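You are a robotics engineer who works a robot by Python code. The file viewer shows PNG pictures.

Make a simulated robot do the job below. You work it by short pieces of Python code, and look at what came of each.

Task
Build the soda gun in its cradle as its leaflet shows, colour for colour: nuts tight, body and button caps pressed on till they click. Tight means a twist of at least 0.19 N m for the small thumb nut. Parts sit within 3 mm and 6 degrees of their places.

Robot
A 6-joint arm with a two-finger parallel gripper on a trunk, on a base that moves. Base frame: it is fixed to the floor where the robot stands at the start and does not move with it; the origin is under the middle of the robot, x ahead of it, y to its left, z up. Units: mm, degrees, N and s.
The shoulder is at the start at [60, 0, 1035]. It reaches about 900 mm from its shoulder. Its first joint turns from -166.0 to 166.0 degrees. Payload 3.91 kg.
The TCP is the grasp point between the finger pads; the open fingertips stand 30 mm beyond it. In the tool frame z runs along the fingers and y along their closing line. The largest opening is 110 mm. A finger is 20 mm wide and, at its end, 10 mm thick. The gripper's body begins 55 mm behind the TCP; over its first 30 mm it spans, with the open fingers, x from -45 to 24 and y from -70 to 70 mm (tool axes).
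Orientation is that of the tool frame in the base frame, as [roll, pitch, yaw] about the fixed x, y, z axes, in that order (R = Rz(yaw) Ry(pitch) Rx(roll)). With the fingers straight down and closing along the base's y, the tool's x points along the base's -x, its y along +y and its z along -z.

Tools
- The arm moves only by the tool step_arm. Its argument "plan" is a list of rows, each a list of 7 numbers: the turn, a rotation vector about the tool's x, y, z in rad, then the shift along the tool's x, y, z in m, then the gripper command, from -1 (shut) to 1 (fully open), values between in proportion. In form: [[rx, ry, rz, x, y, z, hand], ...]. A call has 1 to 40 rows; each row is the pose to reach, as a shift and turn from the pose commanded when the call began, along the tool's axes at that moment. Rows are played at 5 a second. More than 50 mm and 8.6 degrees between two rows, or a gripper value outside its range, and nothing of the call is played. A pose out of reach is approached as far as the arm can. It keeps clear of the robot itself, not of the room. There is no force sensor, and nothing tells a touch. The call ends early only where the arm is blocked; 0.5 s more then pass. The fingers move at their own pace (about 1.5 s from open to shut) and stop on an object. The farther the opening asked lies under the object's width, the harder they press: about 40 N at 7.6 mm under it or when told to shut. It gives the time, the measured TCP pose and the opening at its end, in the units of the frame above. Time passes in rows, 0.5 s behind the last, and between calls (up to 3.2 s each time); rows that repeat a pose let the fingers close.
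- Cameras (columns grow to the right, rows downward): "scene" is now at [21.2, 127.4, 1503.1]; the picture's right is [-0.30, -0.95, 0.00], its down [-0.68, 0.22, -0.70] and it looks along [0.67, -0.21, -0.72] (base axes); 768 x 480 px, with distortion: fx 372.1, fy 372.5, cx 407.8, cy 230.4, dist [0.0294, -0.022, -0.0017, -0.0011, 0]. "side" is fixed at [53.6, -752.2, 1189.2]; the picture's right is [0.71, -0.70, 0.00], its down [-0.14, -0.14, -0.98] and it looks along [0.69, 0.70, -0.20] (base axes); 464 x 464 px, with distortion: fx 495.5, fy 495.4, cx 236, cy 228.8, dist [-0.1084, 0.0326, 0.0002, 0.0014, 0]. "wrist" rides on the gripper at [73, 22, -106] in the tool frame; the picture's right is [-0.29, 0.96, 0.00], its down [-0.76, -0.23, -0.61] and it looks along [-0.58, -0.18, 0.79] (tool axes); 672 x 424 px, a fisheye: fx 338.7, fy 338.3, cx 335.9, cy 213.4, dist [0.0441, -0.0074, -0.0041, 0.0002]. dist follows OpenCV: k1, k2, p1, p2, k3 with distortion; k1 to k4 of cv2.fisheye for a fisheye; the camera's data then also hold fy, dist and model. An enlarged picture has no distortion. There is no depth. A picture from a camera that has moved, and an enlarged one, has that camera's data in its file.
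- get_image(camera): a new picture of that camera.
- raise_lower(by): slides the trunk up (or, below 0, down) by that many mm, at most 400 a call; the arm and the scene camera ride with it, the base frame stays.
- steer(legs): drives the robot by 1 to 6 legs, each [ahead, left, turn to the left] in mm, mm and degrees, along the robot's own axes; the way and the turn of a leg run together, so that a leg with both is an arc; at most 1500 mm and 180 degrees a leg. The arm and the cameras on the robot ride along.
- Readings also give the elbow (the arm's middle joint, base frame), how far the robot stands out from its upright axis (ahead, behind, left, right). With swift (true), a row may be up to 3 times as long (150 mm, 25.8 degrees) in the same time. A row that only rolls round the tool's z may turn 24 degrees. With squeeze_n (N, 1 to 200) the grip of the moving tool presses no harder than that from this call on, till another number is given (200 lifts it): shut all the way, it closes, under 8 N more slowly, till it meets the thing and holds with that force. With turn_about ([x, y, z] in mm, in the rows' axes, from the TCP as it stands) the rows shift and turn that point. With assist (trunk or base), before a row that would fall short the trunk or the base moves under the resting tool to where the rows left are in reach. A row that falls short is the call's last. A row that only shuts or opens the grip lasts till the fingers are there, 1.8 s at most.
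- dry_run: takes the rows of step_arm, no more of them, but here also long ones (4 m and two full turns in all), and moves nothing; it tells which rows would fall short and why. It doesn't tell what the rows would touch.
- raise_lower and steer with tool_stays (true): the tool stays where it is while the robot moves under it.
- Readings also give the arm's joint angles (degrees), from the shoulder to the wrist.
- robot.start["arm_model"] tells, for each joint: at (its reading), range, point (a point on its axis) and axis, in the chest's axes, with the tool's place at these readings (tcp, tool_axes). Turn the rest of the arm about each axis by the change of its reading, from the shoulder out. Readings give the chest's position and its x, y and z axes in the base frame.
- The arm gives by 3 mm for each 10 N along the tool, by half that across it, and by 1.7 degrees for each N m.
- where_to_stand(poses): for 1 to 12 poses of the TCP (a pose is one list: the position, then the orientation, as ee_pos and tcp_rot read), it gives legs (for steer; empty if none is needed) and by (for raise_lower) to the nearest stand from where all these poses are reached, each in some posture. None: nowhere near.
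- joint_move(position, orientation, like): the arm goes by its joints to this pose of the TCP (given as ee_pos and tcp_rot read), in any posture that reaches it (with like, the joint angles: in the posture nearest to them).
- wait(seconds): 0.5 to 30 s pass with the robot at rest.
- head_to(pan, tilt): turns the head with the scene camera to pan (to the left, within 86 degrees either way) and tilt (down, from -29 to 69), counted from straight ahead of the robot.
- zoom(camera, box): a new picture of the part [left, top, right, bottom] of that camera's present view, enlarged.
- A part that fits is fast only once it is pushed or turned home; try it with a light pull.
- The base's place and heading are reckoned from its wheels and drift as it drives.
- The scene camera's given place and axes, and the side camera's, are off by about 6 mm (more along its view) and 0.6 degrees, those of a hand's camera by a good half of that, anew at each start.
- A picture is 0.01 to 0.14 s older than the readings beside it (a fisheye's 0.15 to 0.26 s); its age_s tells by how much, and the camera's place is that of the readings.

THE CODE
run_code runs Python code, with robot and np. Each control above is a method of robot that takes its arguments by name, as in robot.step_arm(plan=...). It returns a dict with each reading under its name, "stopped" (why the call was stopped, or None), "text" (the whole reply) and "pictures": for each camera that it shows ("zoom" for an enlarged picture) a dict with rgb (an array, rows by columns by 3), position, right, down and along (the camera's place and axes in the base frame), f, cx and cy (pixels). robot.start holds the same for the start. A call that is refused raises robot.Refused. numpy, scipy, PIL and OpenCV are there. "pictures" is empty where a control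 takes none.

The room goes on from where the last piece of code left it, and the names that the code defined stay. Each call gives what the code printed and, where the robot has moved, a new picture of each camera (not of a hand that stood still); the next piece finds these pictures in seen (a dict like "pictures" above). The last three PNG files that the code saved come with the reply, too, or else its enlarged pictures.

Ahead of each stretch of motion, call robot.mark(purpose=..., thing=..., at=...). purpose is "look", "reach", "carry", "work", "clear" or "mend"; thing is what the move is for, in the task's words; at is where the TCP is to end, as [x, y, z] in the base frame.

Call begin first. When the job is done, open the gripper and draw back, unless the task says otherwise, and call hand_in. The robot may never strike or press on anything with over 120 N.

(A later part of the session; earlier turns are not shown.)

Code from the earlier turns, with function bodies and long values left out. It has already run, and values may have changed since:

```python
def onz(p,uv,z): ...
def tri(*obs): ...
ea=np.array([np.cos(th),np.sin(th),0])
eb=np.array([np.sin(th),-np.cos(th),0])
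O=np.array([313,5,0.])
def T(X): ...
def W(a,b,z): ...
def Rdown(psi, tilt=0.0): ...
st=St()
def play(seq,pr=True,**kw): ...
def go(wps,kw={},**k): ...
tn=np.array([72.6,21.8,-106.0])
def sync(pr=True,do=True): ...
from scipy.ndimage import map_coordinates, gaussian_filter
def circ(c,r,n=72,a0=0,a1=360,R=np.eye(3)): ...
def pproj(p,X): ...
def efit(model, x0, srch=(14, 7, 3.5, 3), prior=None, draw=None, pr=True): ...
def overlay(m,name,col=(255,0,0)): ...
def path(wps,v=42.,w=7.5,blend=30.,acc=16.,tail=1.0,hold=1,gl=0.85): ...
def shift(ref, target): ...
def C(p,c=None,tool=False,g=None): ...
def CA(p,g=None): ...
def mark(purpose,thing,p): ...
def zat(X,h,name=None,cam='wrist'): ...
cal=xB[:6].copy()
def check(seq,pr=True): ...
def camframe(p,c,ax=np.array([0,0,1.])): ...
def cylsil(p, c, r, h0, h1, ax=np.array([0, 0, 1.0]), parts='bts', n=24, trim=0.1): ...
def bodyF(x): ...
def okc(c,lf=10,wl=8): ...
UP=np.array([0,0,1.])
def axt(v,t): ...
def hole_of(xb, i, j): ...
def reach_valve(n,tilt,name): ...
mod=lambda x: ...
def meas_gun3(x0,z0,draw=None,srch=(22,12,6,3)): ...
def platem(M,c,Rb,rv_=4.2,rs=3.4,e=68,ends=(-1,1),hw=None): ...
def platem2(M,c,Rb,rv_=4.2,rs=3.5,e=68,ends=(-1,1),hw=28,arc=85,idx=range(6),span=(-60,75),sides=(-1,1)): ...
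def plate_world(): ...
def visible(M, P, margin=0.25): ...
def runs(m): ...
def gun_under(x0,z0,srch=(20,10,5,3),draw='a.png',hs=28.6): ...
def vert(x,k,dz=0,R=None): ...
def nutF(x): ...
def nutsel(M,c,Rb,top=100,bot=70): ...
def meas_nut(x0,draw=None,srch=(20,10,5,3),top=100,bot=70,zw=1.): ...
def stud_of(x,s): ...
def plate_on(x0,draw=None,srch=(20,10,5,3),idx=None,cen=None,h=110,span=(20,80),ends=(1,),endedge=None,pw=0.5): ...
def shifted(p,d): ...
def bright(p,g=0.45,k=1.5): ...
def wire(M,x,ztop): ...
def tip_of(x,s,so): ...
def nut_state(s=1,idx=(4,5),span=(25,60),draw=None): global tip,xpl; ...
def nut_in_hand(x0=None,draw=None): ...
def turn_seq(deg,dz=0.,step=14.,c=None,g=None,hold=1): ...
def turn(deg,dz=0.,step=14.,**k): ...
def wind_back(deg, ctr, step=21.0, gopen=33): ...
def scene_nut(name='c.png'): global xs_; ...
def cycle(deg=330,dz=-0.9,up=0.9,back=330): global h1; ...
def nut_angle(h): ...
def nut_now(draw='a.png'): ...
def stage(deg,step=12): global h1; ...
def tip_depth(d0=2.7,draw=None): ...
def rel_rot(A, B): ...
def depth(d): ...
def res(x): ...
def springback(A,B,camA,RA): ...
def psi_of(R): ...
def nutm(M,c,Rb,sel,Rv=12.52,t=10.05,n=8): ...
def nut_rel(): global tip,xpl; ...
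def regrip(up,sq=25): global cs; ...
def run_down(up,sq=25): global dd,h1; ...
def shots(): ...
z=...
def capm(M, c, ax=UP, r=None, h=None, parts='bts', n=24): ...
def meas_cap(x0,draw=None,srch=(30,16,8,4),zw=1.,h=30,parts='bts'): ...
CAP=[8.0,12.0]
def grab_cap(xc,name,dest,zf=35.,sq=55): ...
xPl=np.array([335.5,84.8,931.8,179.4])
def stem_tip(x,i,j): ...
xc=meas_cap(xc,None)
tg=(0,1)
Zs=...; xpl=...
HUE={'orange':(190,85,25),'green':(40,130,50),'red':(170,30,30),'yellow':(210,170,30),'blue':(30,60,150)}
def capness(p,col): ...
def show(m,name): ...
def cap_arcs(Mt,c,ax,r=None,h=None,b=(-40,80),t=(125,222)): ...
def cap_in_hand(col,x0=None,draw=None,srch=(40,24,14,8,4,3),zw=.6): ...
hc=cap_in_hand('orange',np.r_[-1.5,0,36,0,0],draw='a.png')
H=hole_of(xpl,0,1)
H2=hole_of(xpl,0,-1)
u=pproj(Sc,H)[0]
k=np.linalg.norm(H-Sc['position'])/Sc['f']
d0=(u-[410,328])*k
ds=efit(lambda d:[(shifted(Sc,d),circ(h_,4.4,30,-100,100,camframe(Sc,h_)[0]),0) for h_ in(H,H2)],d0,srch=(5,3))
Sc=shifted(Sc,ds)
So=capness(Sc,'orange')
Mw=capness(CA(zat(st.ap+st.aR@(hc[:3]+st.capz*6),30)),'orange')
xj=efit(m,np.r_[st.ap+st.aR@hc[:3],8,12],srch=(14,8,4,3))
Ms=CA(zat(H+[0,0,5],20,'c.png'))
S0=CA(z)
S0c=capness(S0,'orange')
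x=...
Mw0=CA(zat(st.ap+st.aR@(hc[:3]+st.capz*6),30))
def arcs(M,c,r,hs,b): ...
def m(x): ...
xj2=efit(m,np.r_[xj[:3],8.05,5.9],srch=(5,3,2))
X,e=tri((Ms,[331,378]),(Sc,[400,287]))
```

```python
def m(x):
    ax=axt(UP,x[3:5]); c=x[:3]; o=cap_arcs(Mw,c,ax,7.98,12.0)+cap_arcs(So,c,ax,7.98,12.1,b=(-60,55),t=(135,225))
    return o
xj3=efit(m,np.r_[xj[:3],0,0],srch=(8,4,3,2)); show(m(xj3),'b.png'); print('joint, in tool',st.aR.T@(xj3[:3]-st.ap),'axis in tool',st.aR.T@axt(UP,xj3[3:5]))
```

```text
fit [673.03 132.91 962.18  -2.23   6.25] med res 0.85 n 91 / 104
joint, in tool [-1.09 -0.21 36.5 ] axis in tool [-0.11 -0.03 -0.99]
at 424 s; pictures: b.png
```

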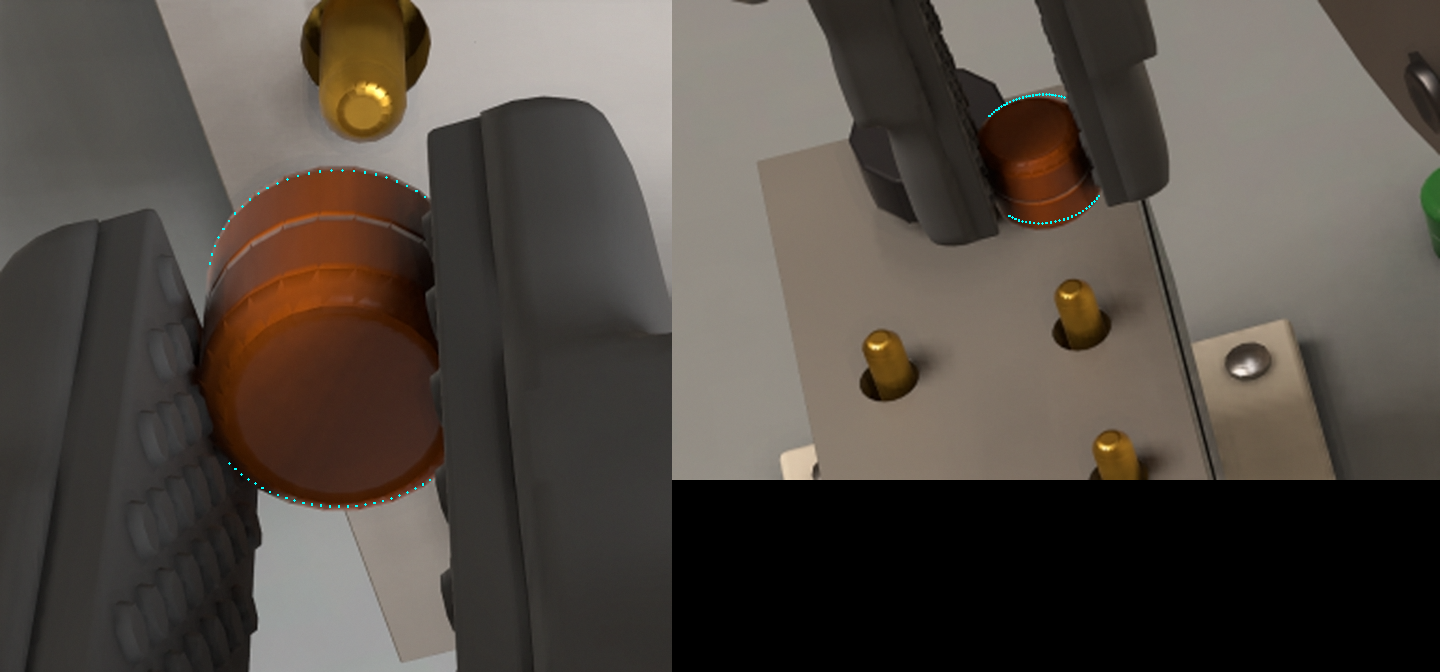

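```python
CAPE=[8.09,12.13]
def cap_in_hand(col,x0=None,draw=None,srch=(40,24,14,8,4,3),zw=.6,pr=True):
    x0=np.r_[st.capc,0,0] if x0 is None else x0; up=st.capz
    Mt=capness(C(zat(st.ap+st.aR@(x0[:3]+up*6),30),tool=True),col)
    m=lambda x:cap_arcs(Mt,x[:3],axt(up,x[3:5]),*CAPE)
    x=efit(m,x0,srch=srch,prior=lambda x:[x[3]*4,(x[4]-x0[4])*3,(x[1]+.3)*3,(x[2]-x0[2])*zw],pr=pr)
    if draw: show(m(x),draw)
    return x
hc=cap_in_hand('orange',np.r_[-1.5,0,36,0,0]); cfoot=hc[:3].copy()
toff=np.array([1.2,0.54,8.38])
def tip_at(x,tg,o): return hole_of(x,*tg)+o[0]*ea+o[1]*eb+[0,0,o[2]]
PF=dict(idx=(2,3),span=(-25,25),ends=(),cen=-5,h=100)
def cap_rel(draw=None):
    global xpl
    sync(do=False); xpl,M=plate_on(xpl,draw,**PF); d=T(st.ap+st.aR@cfoot)-T(tip_at(xpl,tg,toff)); print('foot-tip',d); return d
go([(shift(cfoot,tip_at(xpl,tg,toff)+[0,0,2.5]),None,None)],v=10,hold=2); d=cap_rel('a.png')
Zs=zat(tip_at(xpl,tg,toff)+[0,0,4],14,'c.png',cam='scene')
```

```text
fit [-1.57 -0.39 36.37 -0.07 -0.07] med res 0.44 n 56 / 56
t 425.6 stop None T [366.54  99.7  981.  ] grip 14.7 q [-32.8, 67.7, 0.0, 39.9, -0.1, 72.4, 17.7]
actual [366.23  99.33 979.3 ] minus cmd [-0.31  1.76 -0.58] rot [0.03 0.09 0.09]
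fit [334.98  84.81 931.76 179.41] med res 0.05 n 121 / 121
foot-tip [-0.47 -0.32  2.8 ]
at 426 s; pictures: scene, wrist, side, a.png, c.png
```

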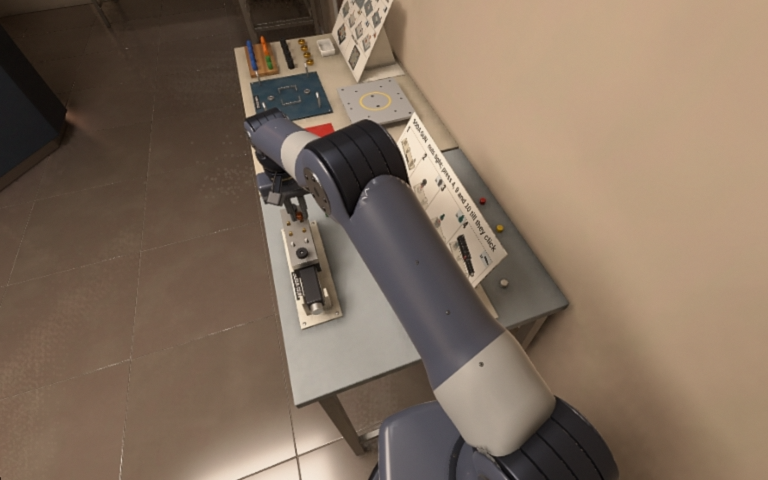

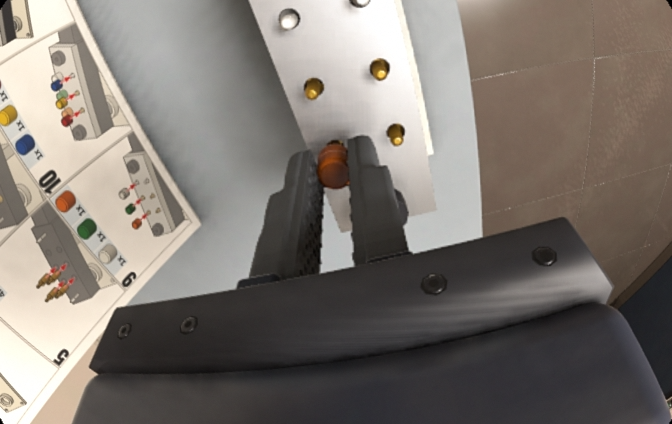

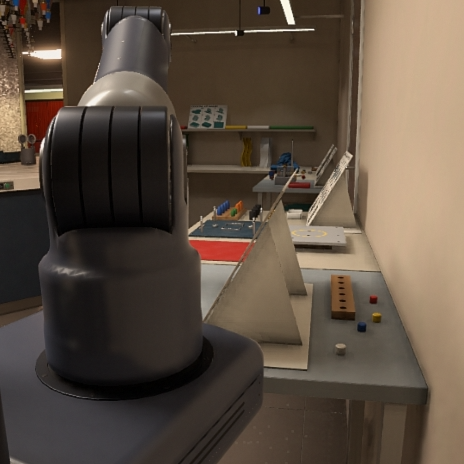

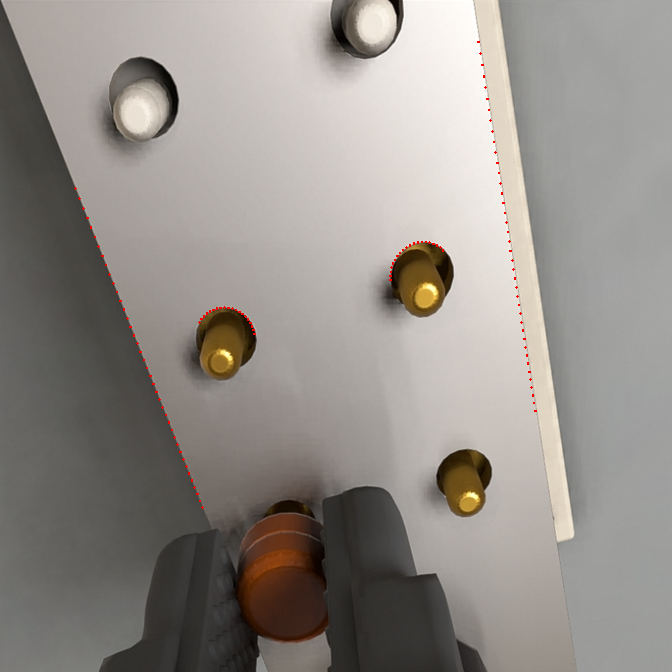

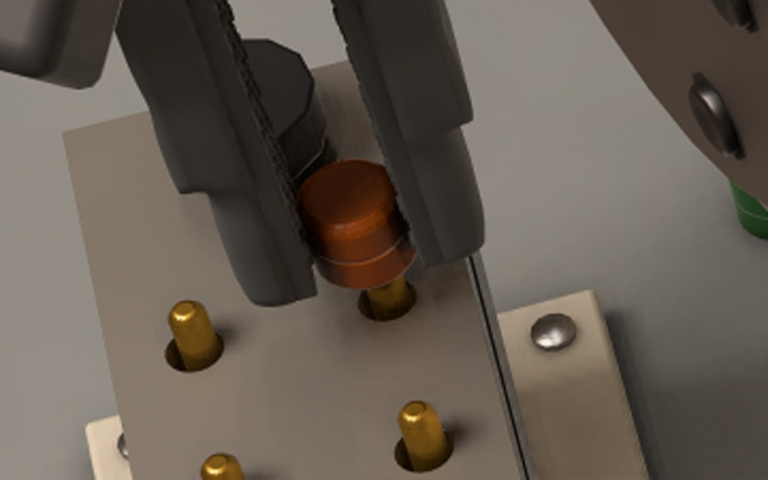

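```python
p0=st.cp+0.3*ea+0.25*eb-[0,0,1.5]
go([(p0,None,None),(p0-[0,0,5.3],None,None)],v=3,blend=.3,hold=1); d=cap_rel()
h2=cap_in_hand('orange',hc,srch=(14,8,4,3),draw='a.png')
Zs=zat(tip_at(xpl,tg,toff)+[0,0,4],14,'c.png',cam='scene')
```

```text
t 426.5 stop None T [366.03  98.14 972.6 ] grip 14.7 q [-32.8, 68.3, 0.0, 39.9, -0.1, 71.7, 17.7]
actual [365.67  99.06 972.56] minus cmd [-1.16  1.24 -0.53] rot [-0.15  0.   -0.  ]
fit [332.6   83.6  938.47 179.37] med res 0.13 n 103 / 121
foot-tip [  1.29   0.76 -10.65]
fit [-1.63 -0.35 36.41 -0.03 -0.1 ] med res 0.4 n 54 / 56
at 427 s; pictures: scene, wrist, side, a.png, c.png
```

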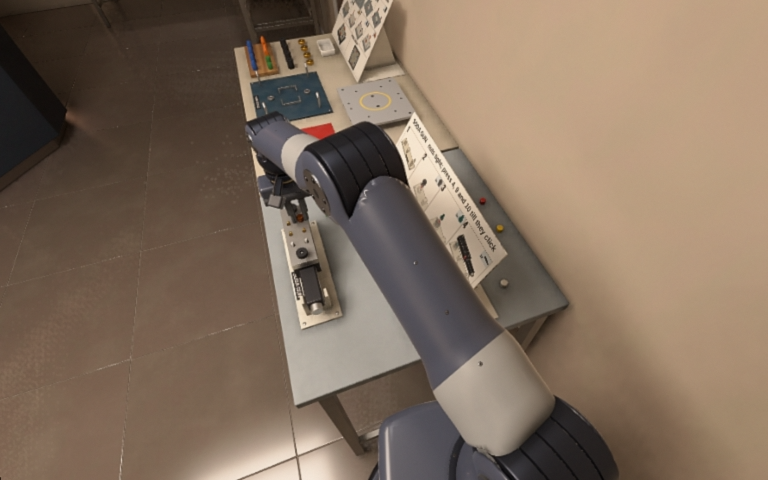

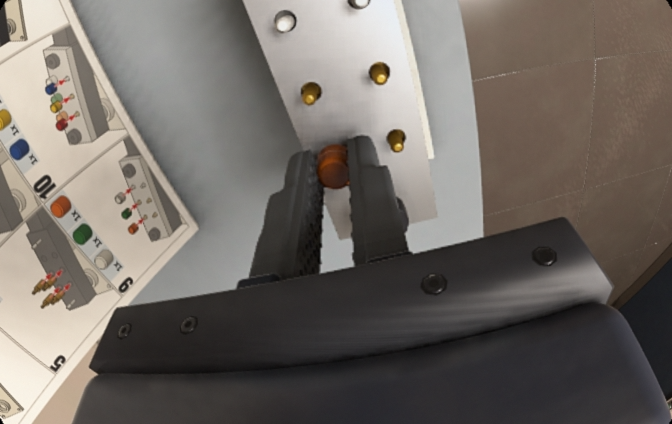

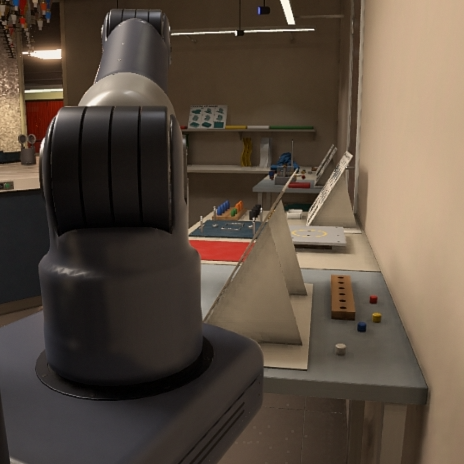

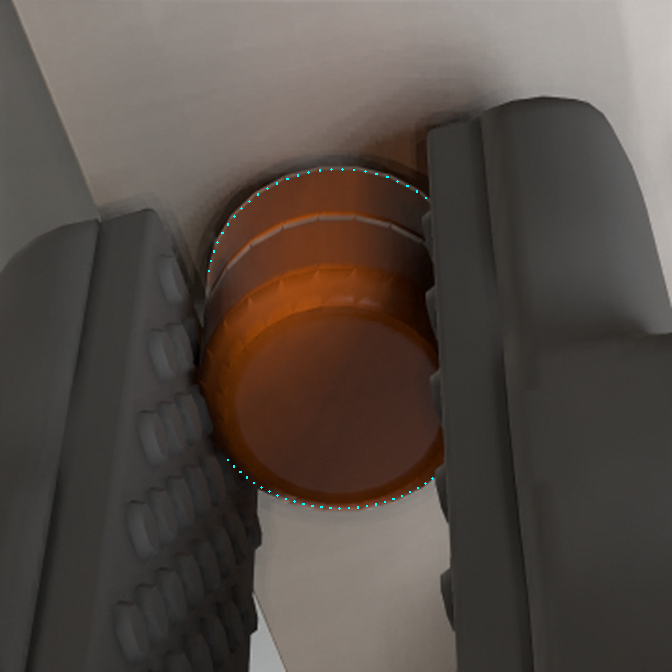

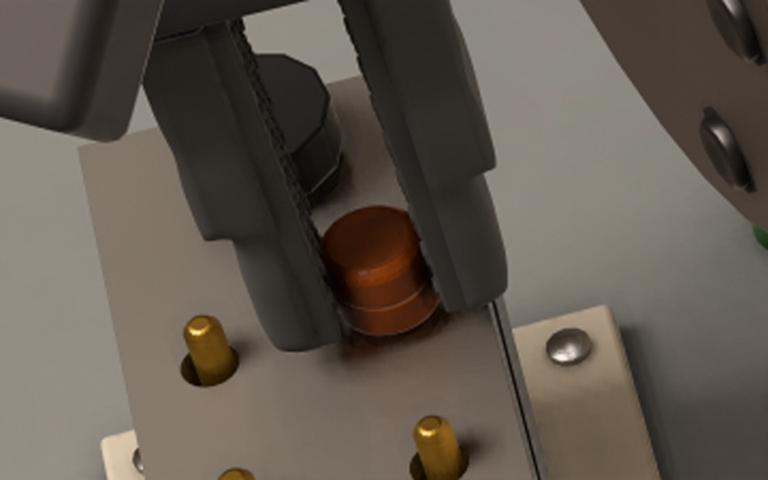

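```python
def plate_on(x0,draw=None,srch=(22,12,6),idx=None,cen=None,h=110,span=(20,80),ends=(1,),pw=0.3,sides=(-1,1),arc=70,pr=True):
    c,Rb=bodyF(x0); M=CA(zat(c+Rb[:,0]*(45 if cen is None else cen),h)); x0=np.array(x0[:4],float)
    sb=1 if Rb[:,1]@eb>0 else -1
    m1=lambda y:platem2(M,*bodyF([y[0],y[1],x0[2]+y[2],x0[3]]),4.4,3.6,67.97,ends=ends,hw=None,arc=arc,idx=idx)
    y=efit(m1,[x0[0],x0[1],0],srch=srch,prior=lambda y:[y[2]*3],pr=False)
    m=lambda x:platem2(M,*bodyF(x),4.4,3.6,67.97,ends=ends,hw=27.96,arc=arc,idx=idx,span=span,sides=sides)
    return efit(m,[y[0],y[1],x0[2]+y[2],x0[3]],srch=(7,4,3),draw=draw,prior=lambda x:[(x[2]-x0[2])*pw],pr=pr),M
xpl=np.array([335,84.8,931.8,179.4]); d=cap_rel('a.png')
if -4.8<d[2]<-3:
    mark('work','orange cap',st.cp-[0,0,2])
    z_free=(st.cp[2],d[2])
    go([(st.cp-[0,0,11],None,None)],v=3,hold=2); d=cap_rel('a.png')
    h2=cap_in_hand('orange',hc,srch=(24,14,8,4,3),draw='b.png')
    print('cap foot over plate',(st.ap+st.aR@h2[:3])[2]-xpl[2],'press N',(d[2]-(z_free[1]-11))/0.3)
    Zs=zat(tip_at(xpl,tg,toff)+[0,0,4],14,'c.png',cam='scene')
```

```text
actual [365.67  99.06 972.56] minus cmd [-1.16  1.24 -0.53] rot [-0.15  0.   -0.  ]
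fit [334.44  85.45 931.14 179.45] med res 0.1 n 121 / 121
foot-tip [-0.53 -1.13 -3.33]
t 428.0 stop None T [366.4  100.08 970.6 ] grip 14.7 q [-32.7, 68.8, 0.0, 39.5, -0.2, 71.5, 17.7]
actual [368.26  99.03 967.95] minus cmd [1.43 1.21 5.86] rot [-0.16  0.23  0.04]
fit [336.06  84.46 929.86 179.39] med res 0.1 n 121 / 121
foot-tip [ 0.56 -0.14 -6.65]
fit [-1.68 -0.39 36.47 -0.04 -0.11] med res 0.4 n 55 / 56
cap foot over plate 1.6266629075139463 press N 25.597200161176943
at 428 s; pictures: scene, wrist, side, a.png, b.png, c.png
```

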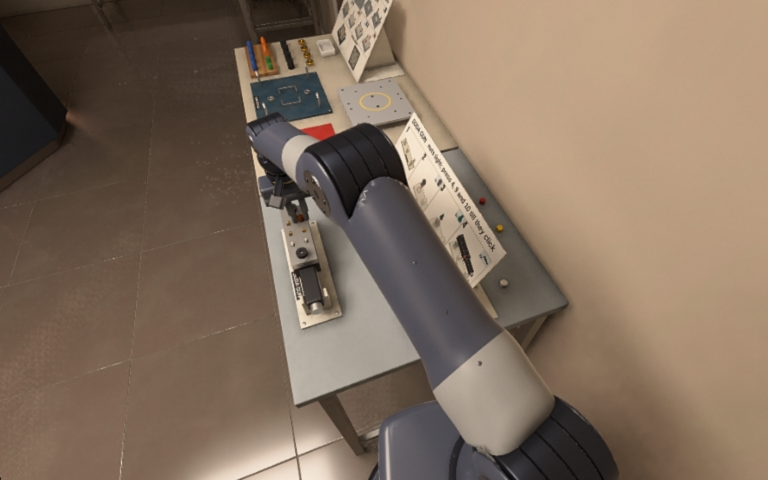

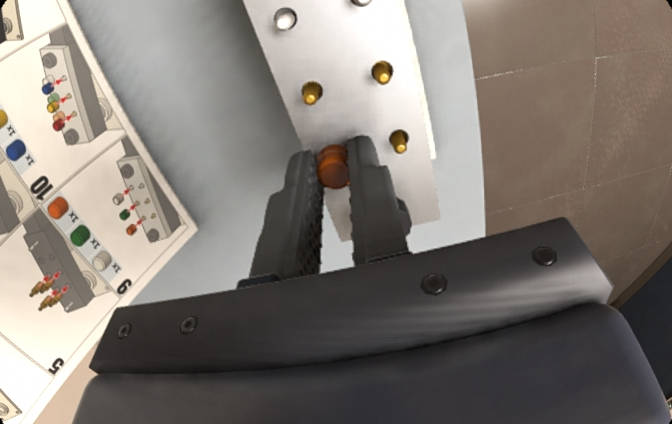

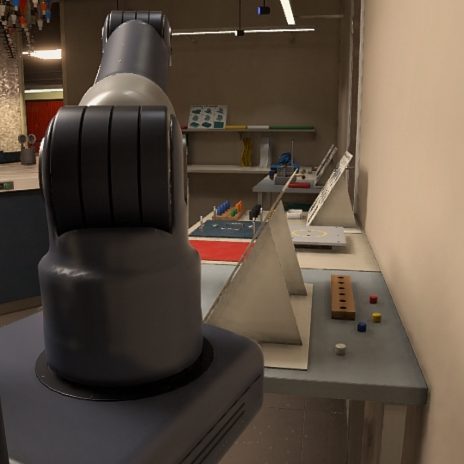

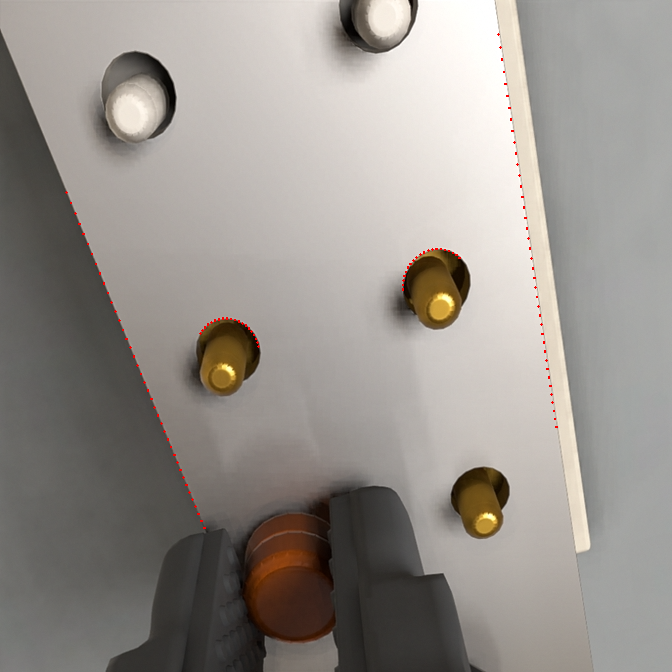

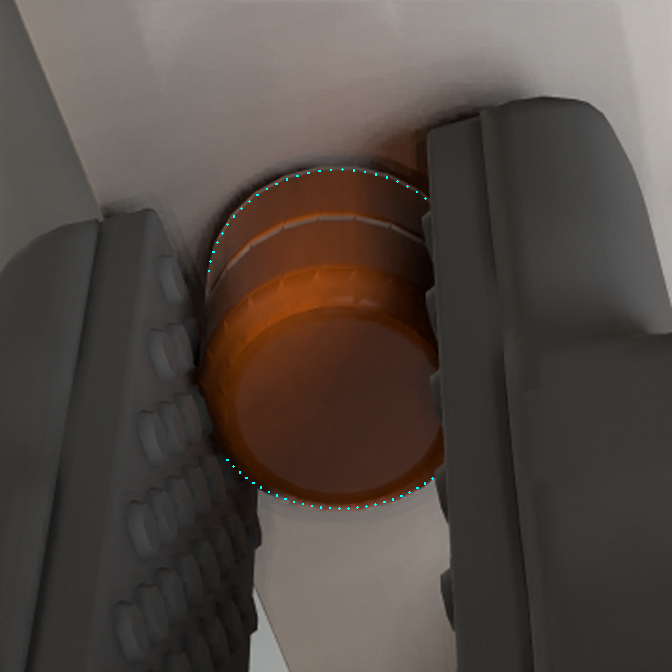

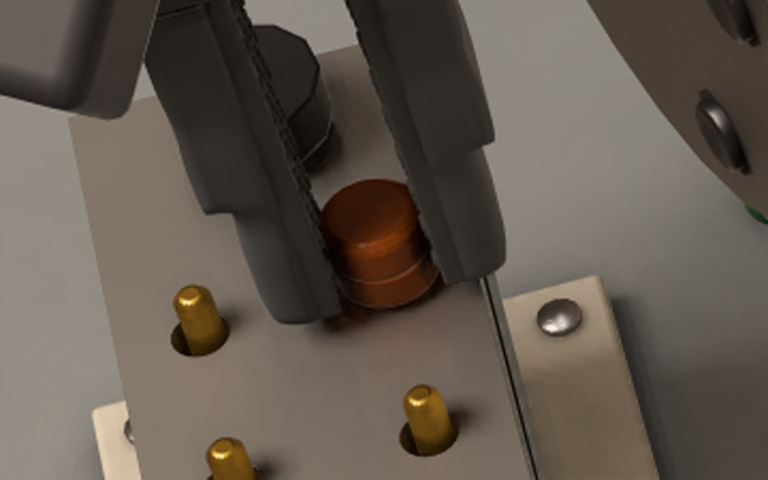

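```python
def foot_over(col,draw=None):
    global h2
    d=cap_rel(); h2=cap_in_hand(col,hc,srch=(24,14,8,4,3),draw=draw,pr=False)
    v=h2[:3]-hc[:3]; ray_=hc[:3]-(tn+cal[3:]); ray_/=np.linalg.norm(ray_); vp=v-(v@ray_)*ray_; up=st.capz; upp=up-(up@ray_)*ray_
    slip=(vp@upp)/(upp@upp); f=d[2]+toff[2]+slip; print('cap foot over plate',round(f,2),'slip in pads',round(slip,2),'plate z - hand offset',round(xpl[2]-(st.ap-st.cp)[2],1)); return f
zn=z_free[0]+(d[2]-z_free[1]); print('neutral',zn,st.cp[2])
p=st.cp.copy()
go([(p-[0,0,3.5],None,None)],v=3,hold=1); f1=foot_over('orange')
p2=p.copy(); p2[2]=zn+4.3
go([(p2,None,None)],v=6,hold=2); f2=foot_over('orange','b.png')
Zs=zat(tip_at(xpl,tg,toff)+[0,0,4],14,'c.png',cam='scene')
```

```text
neutral 969.7657359827369 962.0865759343839
t 428.7 stop None T [367.27  99.34 969.1 ] grip 14.7 q [-32.8, 68.9, 0.0, 39.3, -0.4, 71.4, 17.9]
actual [368.17 100.03 969.49] minus cmd [ 1.33  2.21 10.9 ] rot [-0.25  0.39 -0.05]
fit [335.49  85.8  931.33 179.47] med res 0.09 n 121 / 121
foot-tip [ 1.15 -0.46 -6.57]
cap foot over plate 1.9 slip in pads 0.1 plate z - hand offset 920.4
t 430.0 stop None T [367.1   99.23 971.1 ] grip 14.7 q [-32.7, 68.4, 0.0, 39.8, -0.1, 71.6, 17.7]
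actual [367.27  99.4  971.37] minus cmd [ 0.43  1.58 -2.69] rot [-0.1   0.03 -0.08]
fit [334.89  84.99 932.15 179.43] med res 0.11 n 121 / 121
foot-tip [ 0.62 -0.35 -5.52]
cap foot over plate 2.92 slip in pads 0.06 plate z - hand offset 934.8
at 430 s; pictures: scene, wrist, side, b.png, c.png
```

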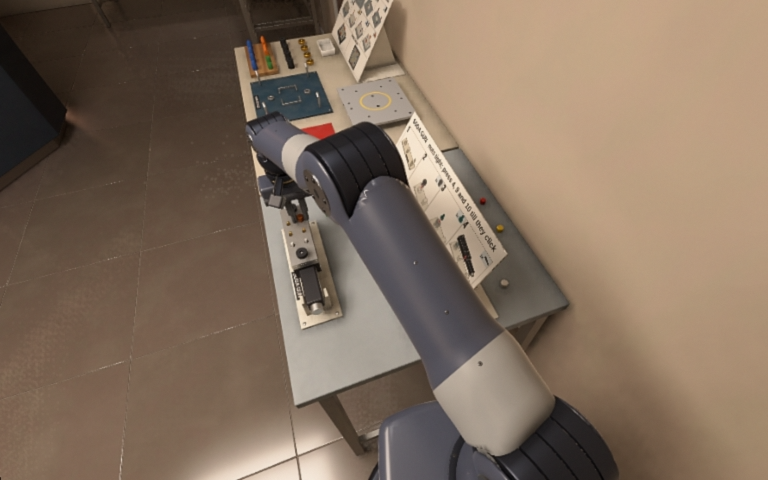

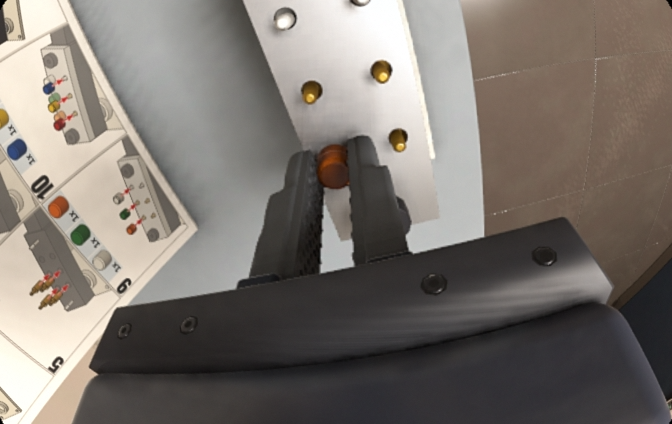

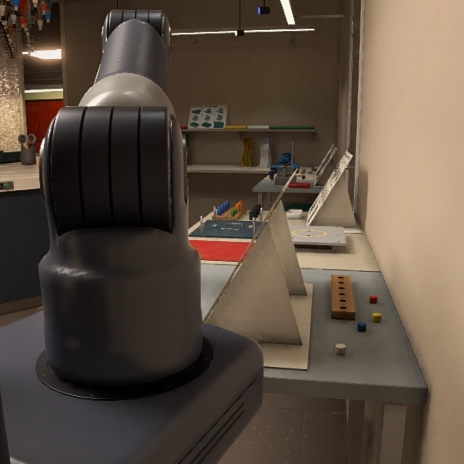

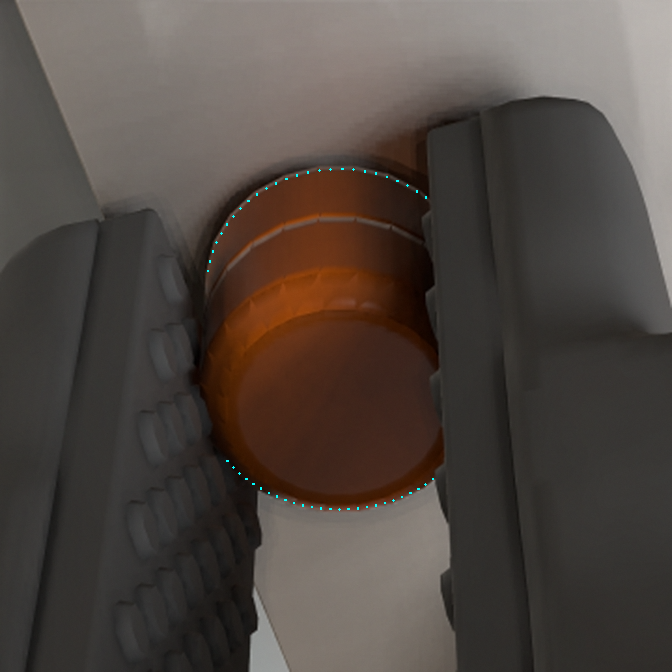

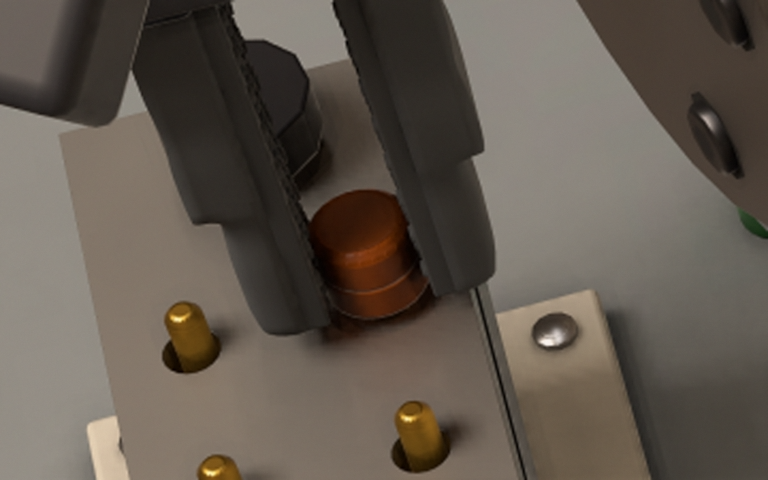

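```python
def stemm(M,t,rho):
    F,d=camframe(M,t); th=np.arctan2(d,M['position'][2]-t[2]); he=-rho*(1-np.tan(th/2))
    return cylsil(M,t,2.93,-4.2,-1.8,parts='s',n=16,trim=0)+[(M,circ(t+[0,0,he],2.93,16,140,220,F),0)]
Xt,e=tri((Ms,[331,378]),(Sc,[400,287]))
y=efit(lambda y:stemm(Ms,Xt+y[1]*eb,y[0]),[1.5,0],srch=(8,4,3),draw='b.png'); RHO=y[0]
def meas_stem(tg,draw=None):
    H=hole_of(xpl,*tg); M=CA(zat(H+[0,0,6],20))
    y=efit(lambda y:stemm(M,H+y[0]*ea+y[1]*eb+[0,0,8.38],RHO),[0.7,0.45],srch=(20,12,6,3),draw=draw); return np.r_[y,8.38]
def meas_cap(x0,col,draw=None,srch=(40,24,14,8,4,3),zw=1.,h=30,b=(-75,75),t=(105,255)):
    M=capness(CA(zat(W(x0[0],x0[1],x0[2]+6),h)),col); m=lambda x:cap_arcs(M,W(*x),UP,8.0,12.0,b,t)
    x=efit(m,x0[:3],srch=srch,prior=lambda x:[(x[2]-x0[2])*zw])
    if draw: show(m(x),draw)
    return x
def release_cap(name,zn,g=21):
    p=st.cp.copy(); p[2]=zn+1; mark('clear',name,p+[0,0,30]); play([(p,st.cR,0),(p,st.cR,g),(p,st.cR,g)],pr=False)
release_cap('orange cap',zn)
Rp=Rdown(0,8); up=Rp.T@UP; ref=np.array([0,0,29.5])-up*6
pgC=W(448,163.5,839.5)-Rp@ref; pre=pgC+[0,0,30]
seq=path([(st.cp+[0,0,30],None,21),(W(405,158,995),Rp,24),(pre+[0,0,40],Rp,25),(pre,Rp,25)],hold=2,blend=12); cc=check(seq)
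print([T(s[0]).round() for s in seq])
if okc(cc):
    mark('reach','green cap',pgC); play(seq); sync(do=False)
    xc=meas_cap([448,163.5,839.5],'green','a.png')
    Zs=zat(hole_of(xpl,1,0),25,'c.png',cam='scene')
```

```text
fit [ 1.57 -0.09] med res 0.28 n 31 / 32
rows 12 leaf (57, 'tip', 11) wall 271 max joint step 8.1 ik err 0.0 min|q5| 65.0 min q3 25.0 end [-26.  81.   0.  25.  -2.  65.  12.]
[array([367.,  98., 978.]), array([368., 100., 996.]), array([385., 126., 998.]), array([406., 156., 992.]), array([430., 162., 963.]), array([443., 163., 937.]), array([444., 163., 918.]), array([444., 163., 909.]), array([444., 163., 906.]), array([444., 163., 905.]), array([444., 163., 905.]), array([444., 163., 905.])]
t 433.4 stop None T [441.7  164.58 904.3 ] grip 24.7 q [-26.1, 81.1, 0.0, 25.9, -1.5, 65.3, 11.5]
actual [443.04 165.16 904.29] minus cmd [-0.85  1.66 -0.42] rot [ 0.04 -0.22  0.06]
fit [452.31 164.81 837.34] med res 0.47 n 53 / 53
at 433 s; pictures: scene, wrist, side, b.png, a.png, c.png
```

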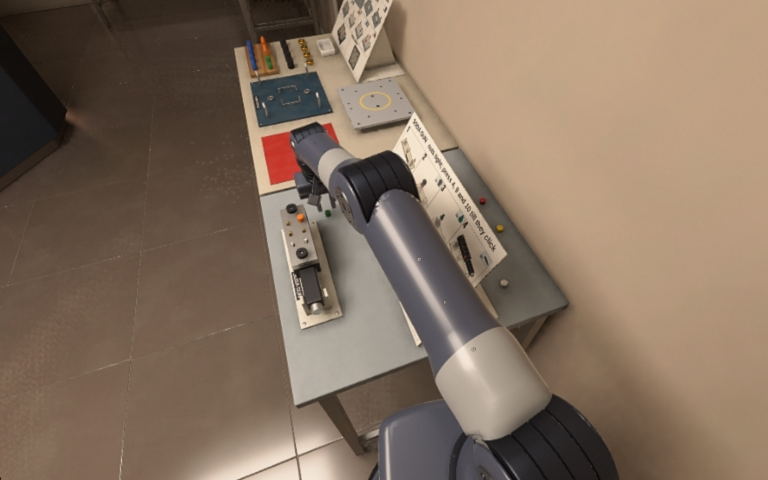

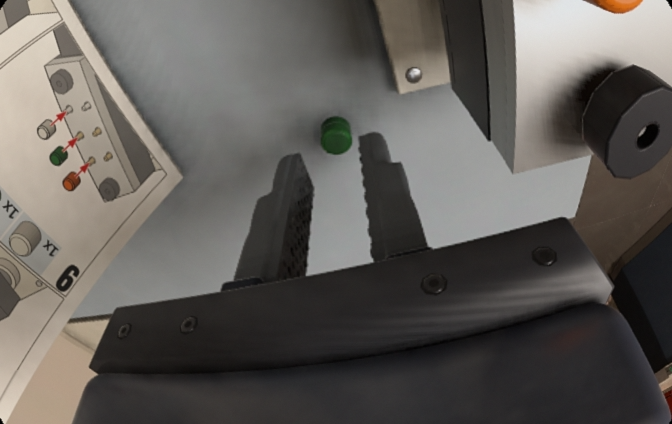

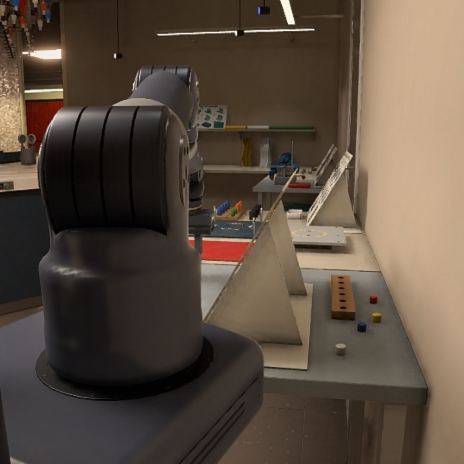

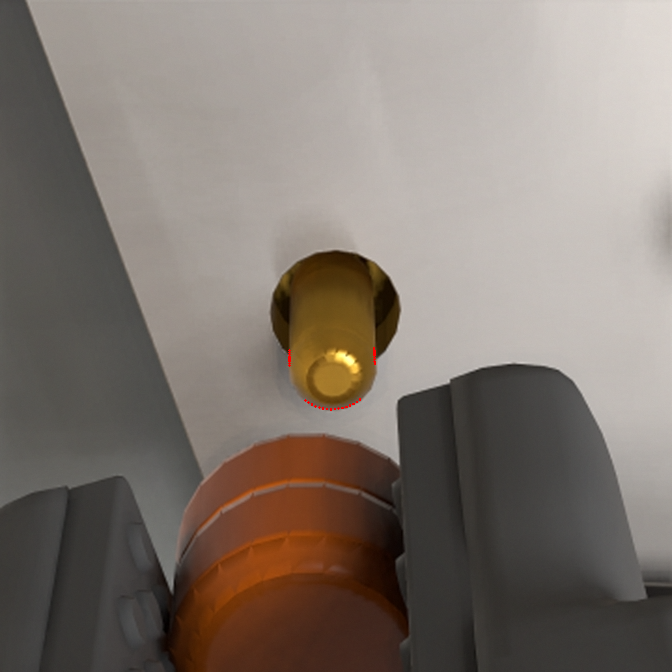

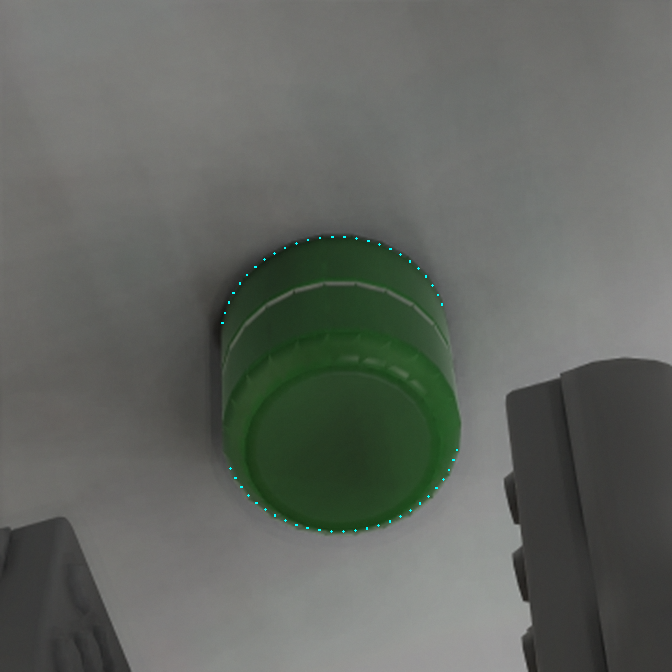

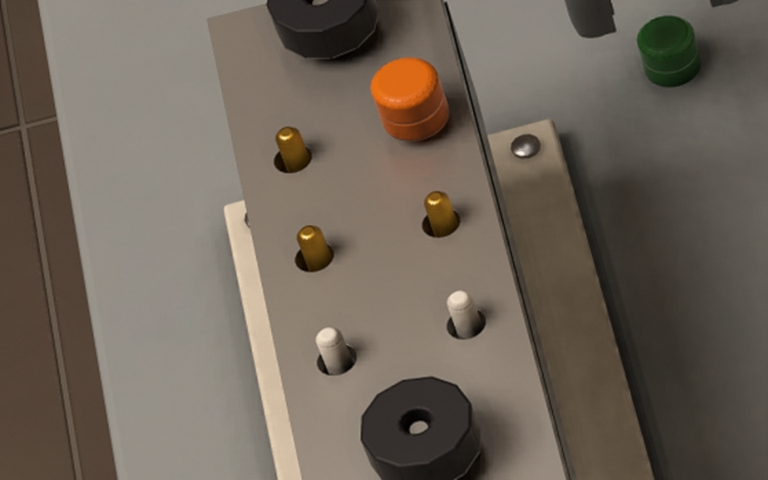

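```python
def grab_cap(xc,col,dest,zf=35.5,sq=55):
    up=st.cR.T@UP; ref=np.array([0,0,zf-6.])-up*6       # the cap's middle on the pads' centre line
    pg=shift(ref,W(*xc)); go([(pg+[0,0,12],None,24),(pg,None,23)],hold=1,blend=5); sync(do=False)
    x2=meas_cap(xc,col,'b.png',b=(-55,75),t=(115,235),zw=3); c=st.aR.T@(W(*x2)-st.ap); d=c-ref; print('off in tool',d)
    if abs(d[0])>3.2 or abs(d[1])>2.4 or abs(d[2])>3.2: print('NOT CLOSED'); return False
    mv=abs(d[1])>0.6; p=st.cp+st.cR[:,1]*d[1]*mv*0.9
    st.capz=st.aR.T@UP; st.capc=c*[1,0,1]
    play([(p,st.cR,23)]*int(mv)+[(p,st.cR,0)],squeeze_n=sq); mark('carry',col+' cap',dest); return True
def at_hover(col):
    global hc,cfoot,xpl,toff
    sync(do=False); hc=cap_in_hand(col,draw='a.png'); cfoot=hc[:3].copy()
    xpl,M=plate_on(xPl,'b.png',**PF); toff=meas_stem(tg,'c.png')
    print('foot-tip',T(st.ap+st.aR@cfoot)-T(tip_at(xpl,tg,toff)),'cap axis',T(O+st.aR@axt(st.capz,hc[3:5]))-T(O))
xc=meas_cap([451,164.6,838.6],'green',None,zw=6); tg=(1,1); PF=dict(idx=(4,5),span=(5,50),ends=(),cen=25,h=100)
if grab_cap(xc,'green',hole_of(xPl,*tg)+[0,0,37]):
    Rp=Rdown(0,8); hov=stem_tip(xPl,*tg)+[0,0,20]-Rp@st.capc
    seq=path([(st.cp+[0,0,70],None,None),(W(420,158,1003),Rp,None),(hov+[0,0,8],Rp,None),(hov,Rp,None)],hold=2,blend=14); cc=check(seq)
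    print([T(s[0]).round() for s in seq])
    if okc(cc):
        play(seq); at_hover('green')
```

```text
fit [452.37 164.81 837.25] med res 0.44 n 53 / 53
t 434.7 stop None T [449.32 165.27 880.  ] grip 23.2 q [-25.6, 85.7, 0.0, 20.7, 0.0, 65.7, 10.1]
actual [449.49 164.28 879.76] minus cmd [0.24 1.1  6.86] rot [ 1.47 -0.17  0.57]
fit [468.2  167.7  814.73] med res 0.48 n 52 / 53
off in tool [-10.48  -5.27  31.42]
NOT CLOSED
at 435 s; pictures: scene, wrist, side, b.png
```

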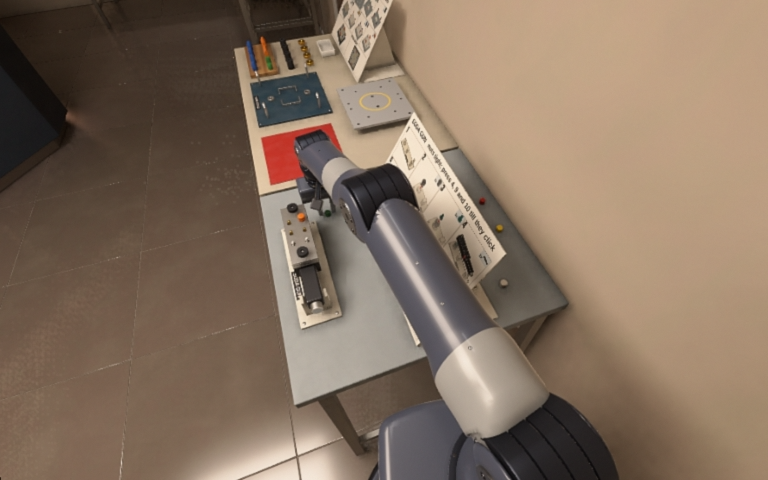

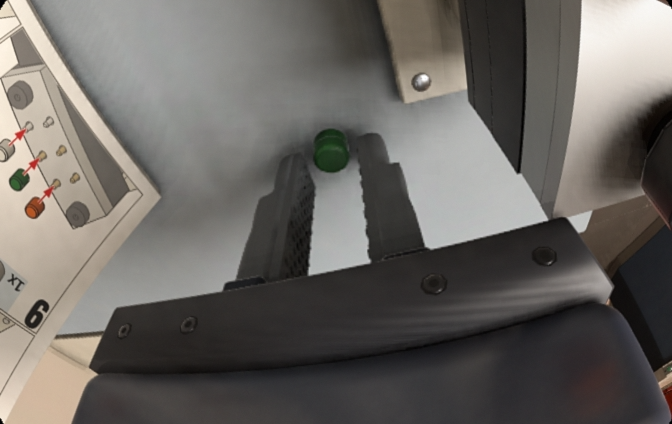

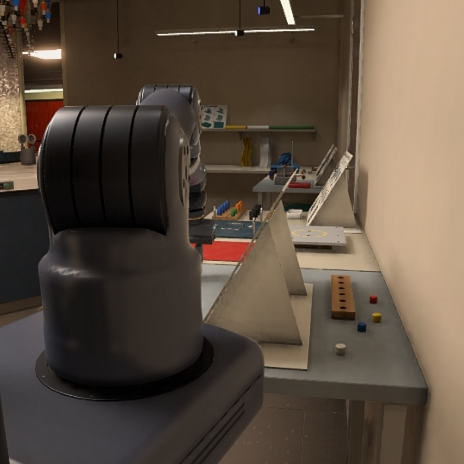

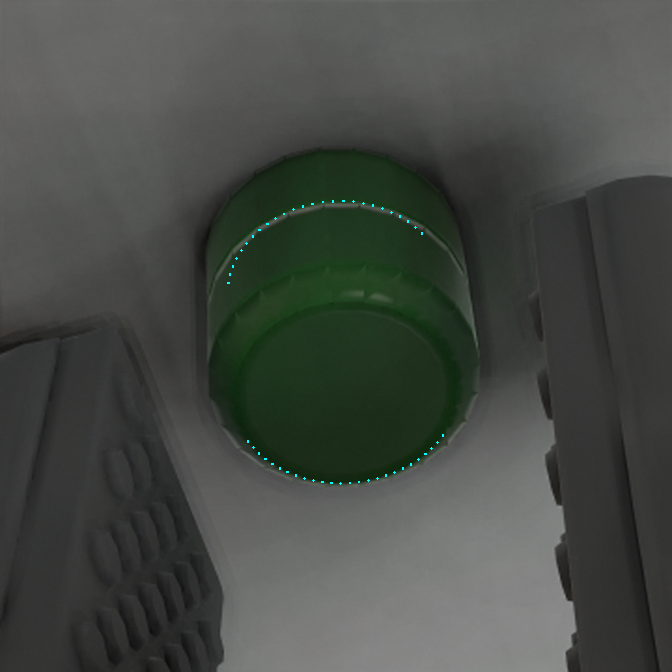

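```python
Rp=Rdown(11,7.5); up=Rp.T@UP; ref=np.array([1.0,0,29.5])-up*6
pgC=W(451.3,164.0,838.6)-Rp@ref
mark('mend','green cap',pgC)
seq=path([(st.cp+[0,0,17],None,23),(pgC+[0,0,17],Rp,23)],v=12,w=5,blend=3,hold=2); cc=check(seq); c2=check(seq+[(pgC,Rp,23)])
if cc[3]<1:
    play(seq); sync(do=False)
def meas_cap(x0,col,draw=None,srch=(40,24,14,8),zw=1.,h=30,b=(-75,75),t=(105,255)):
    M=capness(CA(zat(W(x0[0],x0[1],x0[2]+6),h)),col); m=lambda x:cap_arcs(M,W(*x),UP,7.95,12.0,b,t)
    y=efit(lambda y:m([y[0],y[1],x0[2]])[1:],x0[:2],srch=srch,pr=False)
    x=efit(m,np.r_[y,x0[2]],srch=(12,6,4,3),prior=lambda x:[(x[2]-x0[2])*zw])
    if draw: show(m(x),draw)
    return x
xc=meas_cap([452,164.8,838],'green','a.png',zw=3); print(st.aR.T@(W(*xc)-st.ap))
Zs=zat(hole_of(xpl,1,0),45,'c.png',cam='scene')
z=zat(W(420,113,932),70,'b.png')
```

```text
rows 8 leaf (55, 'tip', 7) wall 270 max joint step 5.1 ik err 0.0 min|q5| 66.0 min q3 20.0 end [-27.  85.   0.  20.  -3.  68.  24.]
rows 9 leaf (55, 'tip', 8) wall 270 max joint step 5.1 ik err 0.0 min|q5| 66.0 min q3 19.0 end [-27.  87.   0.  19.  -3.  67.  24.]
t 436.4 stop None T [448.49 165.79 890.9 ] grip 23.2 q [-26.3, 84.5, 0.0, 21.0, -3.0, 67.4, 23.0]
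actual [448.1  165.48 891.25] minus cmd [-0.4   2.03  0.27] rot [0.08 0.02 0.19]
fit [451.46 164.93 837.97] med res 0.62 n 53 / 53
[ 3.78  1.09 53.24]
at 436 s; pictures: scene, wrist, side, a.png, c.png, b.png
```

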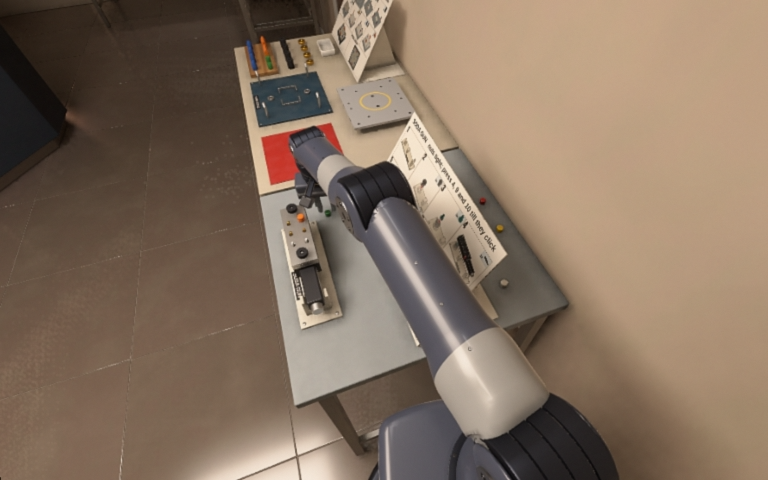

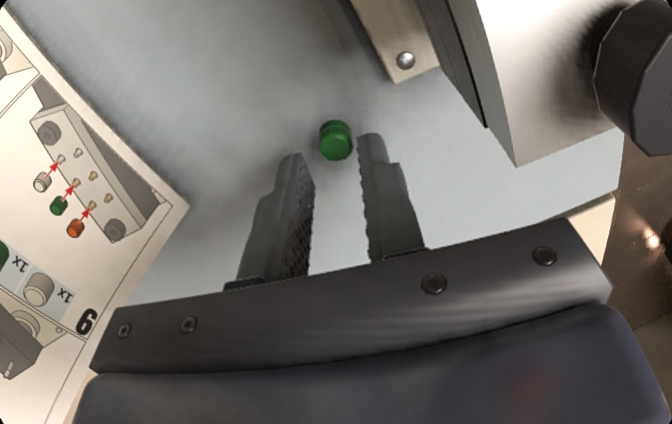

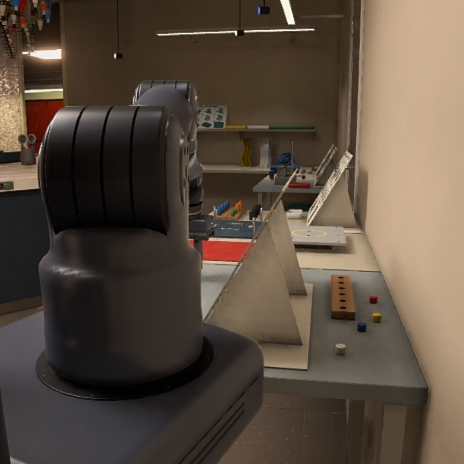

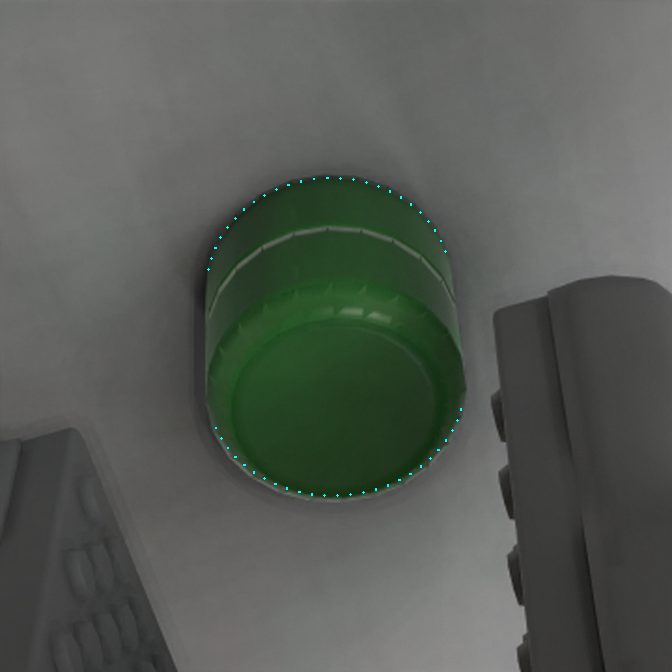

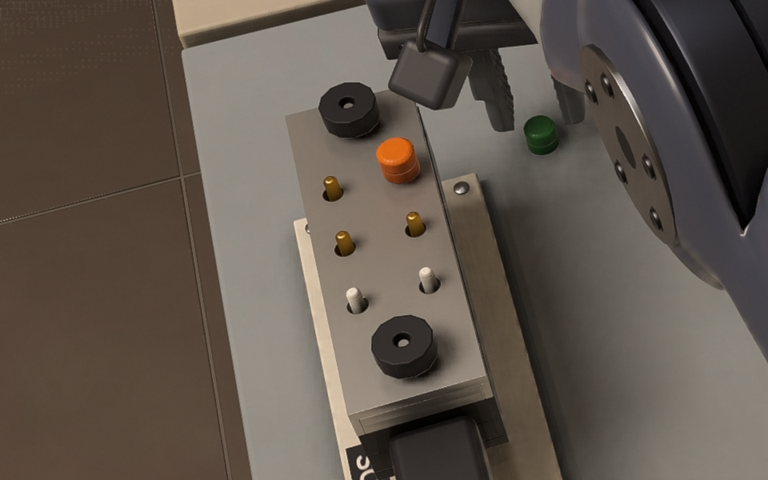

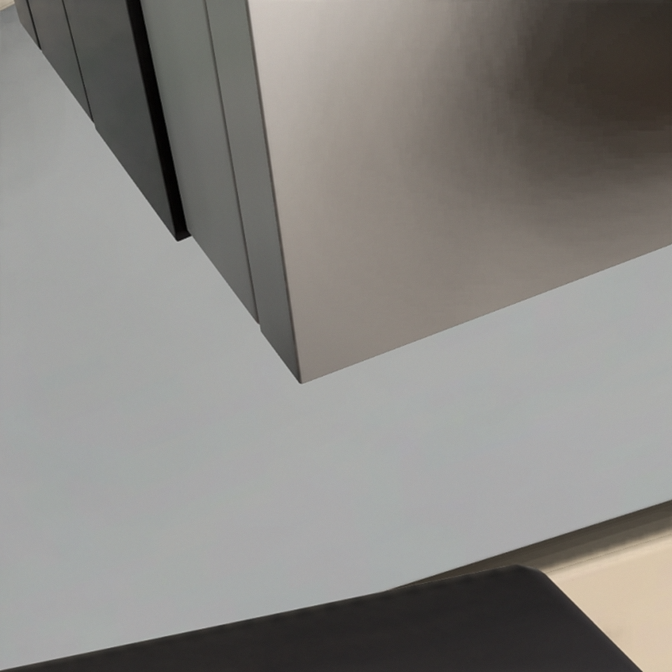

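```python
Xc=onz(CA(z),[301,383],931.6); print('corner',T(Xc))
up=st.cR.T@UP; ref=np.array([1.0,0,29.5])-up*6
pg=shift(ref,W(*xc)); dlt=pg-st.cp
for nm,X in [('corner',Xc),('corner low',Xc-[0,0,6]),('nut edge',W(404+12.5*.98,85+12.5*.2,946.5)),('orange top',W(368,100,947))]:
    print(nm,st.aR.T@(X-st.ap-dlt), 'to camera',np.linalg.norm(X-(st.ap+dlt+st.aR@(tn+cal[3:]))).round(1))
cl=(st.aR.T@(Xc-st.ap-dlt))[0]-24
if cl>3.5:
    mark('reach','green cap',pg)
    go([(pg,None,23)],hold=1,v=8); sync(do=False)
    x2=meas_cap(xc,'green','b.png',b=(-55,75),t=(115,235),zw=3); c=st.aR.T@(W(*x2)-st.ap); d=c-ref; print('off in tool',d)
```

```text
corner [422.26 112.16 931.6 ]
corner [ 27.82  46.5  -62.35] to camera 62.4
corner low [ 28.6   46.49 -56.4 ] to camera 65.7
nut edge [ 36.32  69.61 -78.46] to camera 63.2
orange top [ 80.92  48.28 -84.87] to camera 32.8
t 437.7 stop None T [449.7  162.75 873.5 ] grip 23.2 q [-26.5, 87.1, 0.0, 18.8, -3.0, 67.0, 23.2]
actual [448.53 164.33 872.16] minus cmd [-0.51  1.91 -0.92] rot [ 0.05 -0.07  0.2 ]
fit [449.75 165.44 836.59] med res 0.72 n 53 / 53
off in tool [ 1.41 -0.88  0.  ]
at 438 s; pictures: scene, wrist, side, b.png
```

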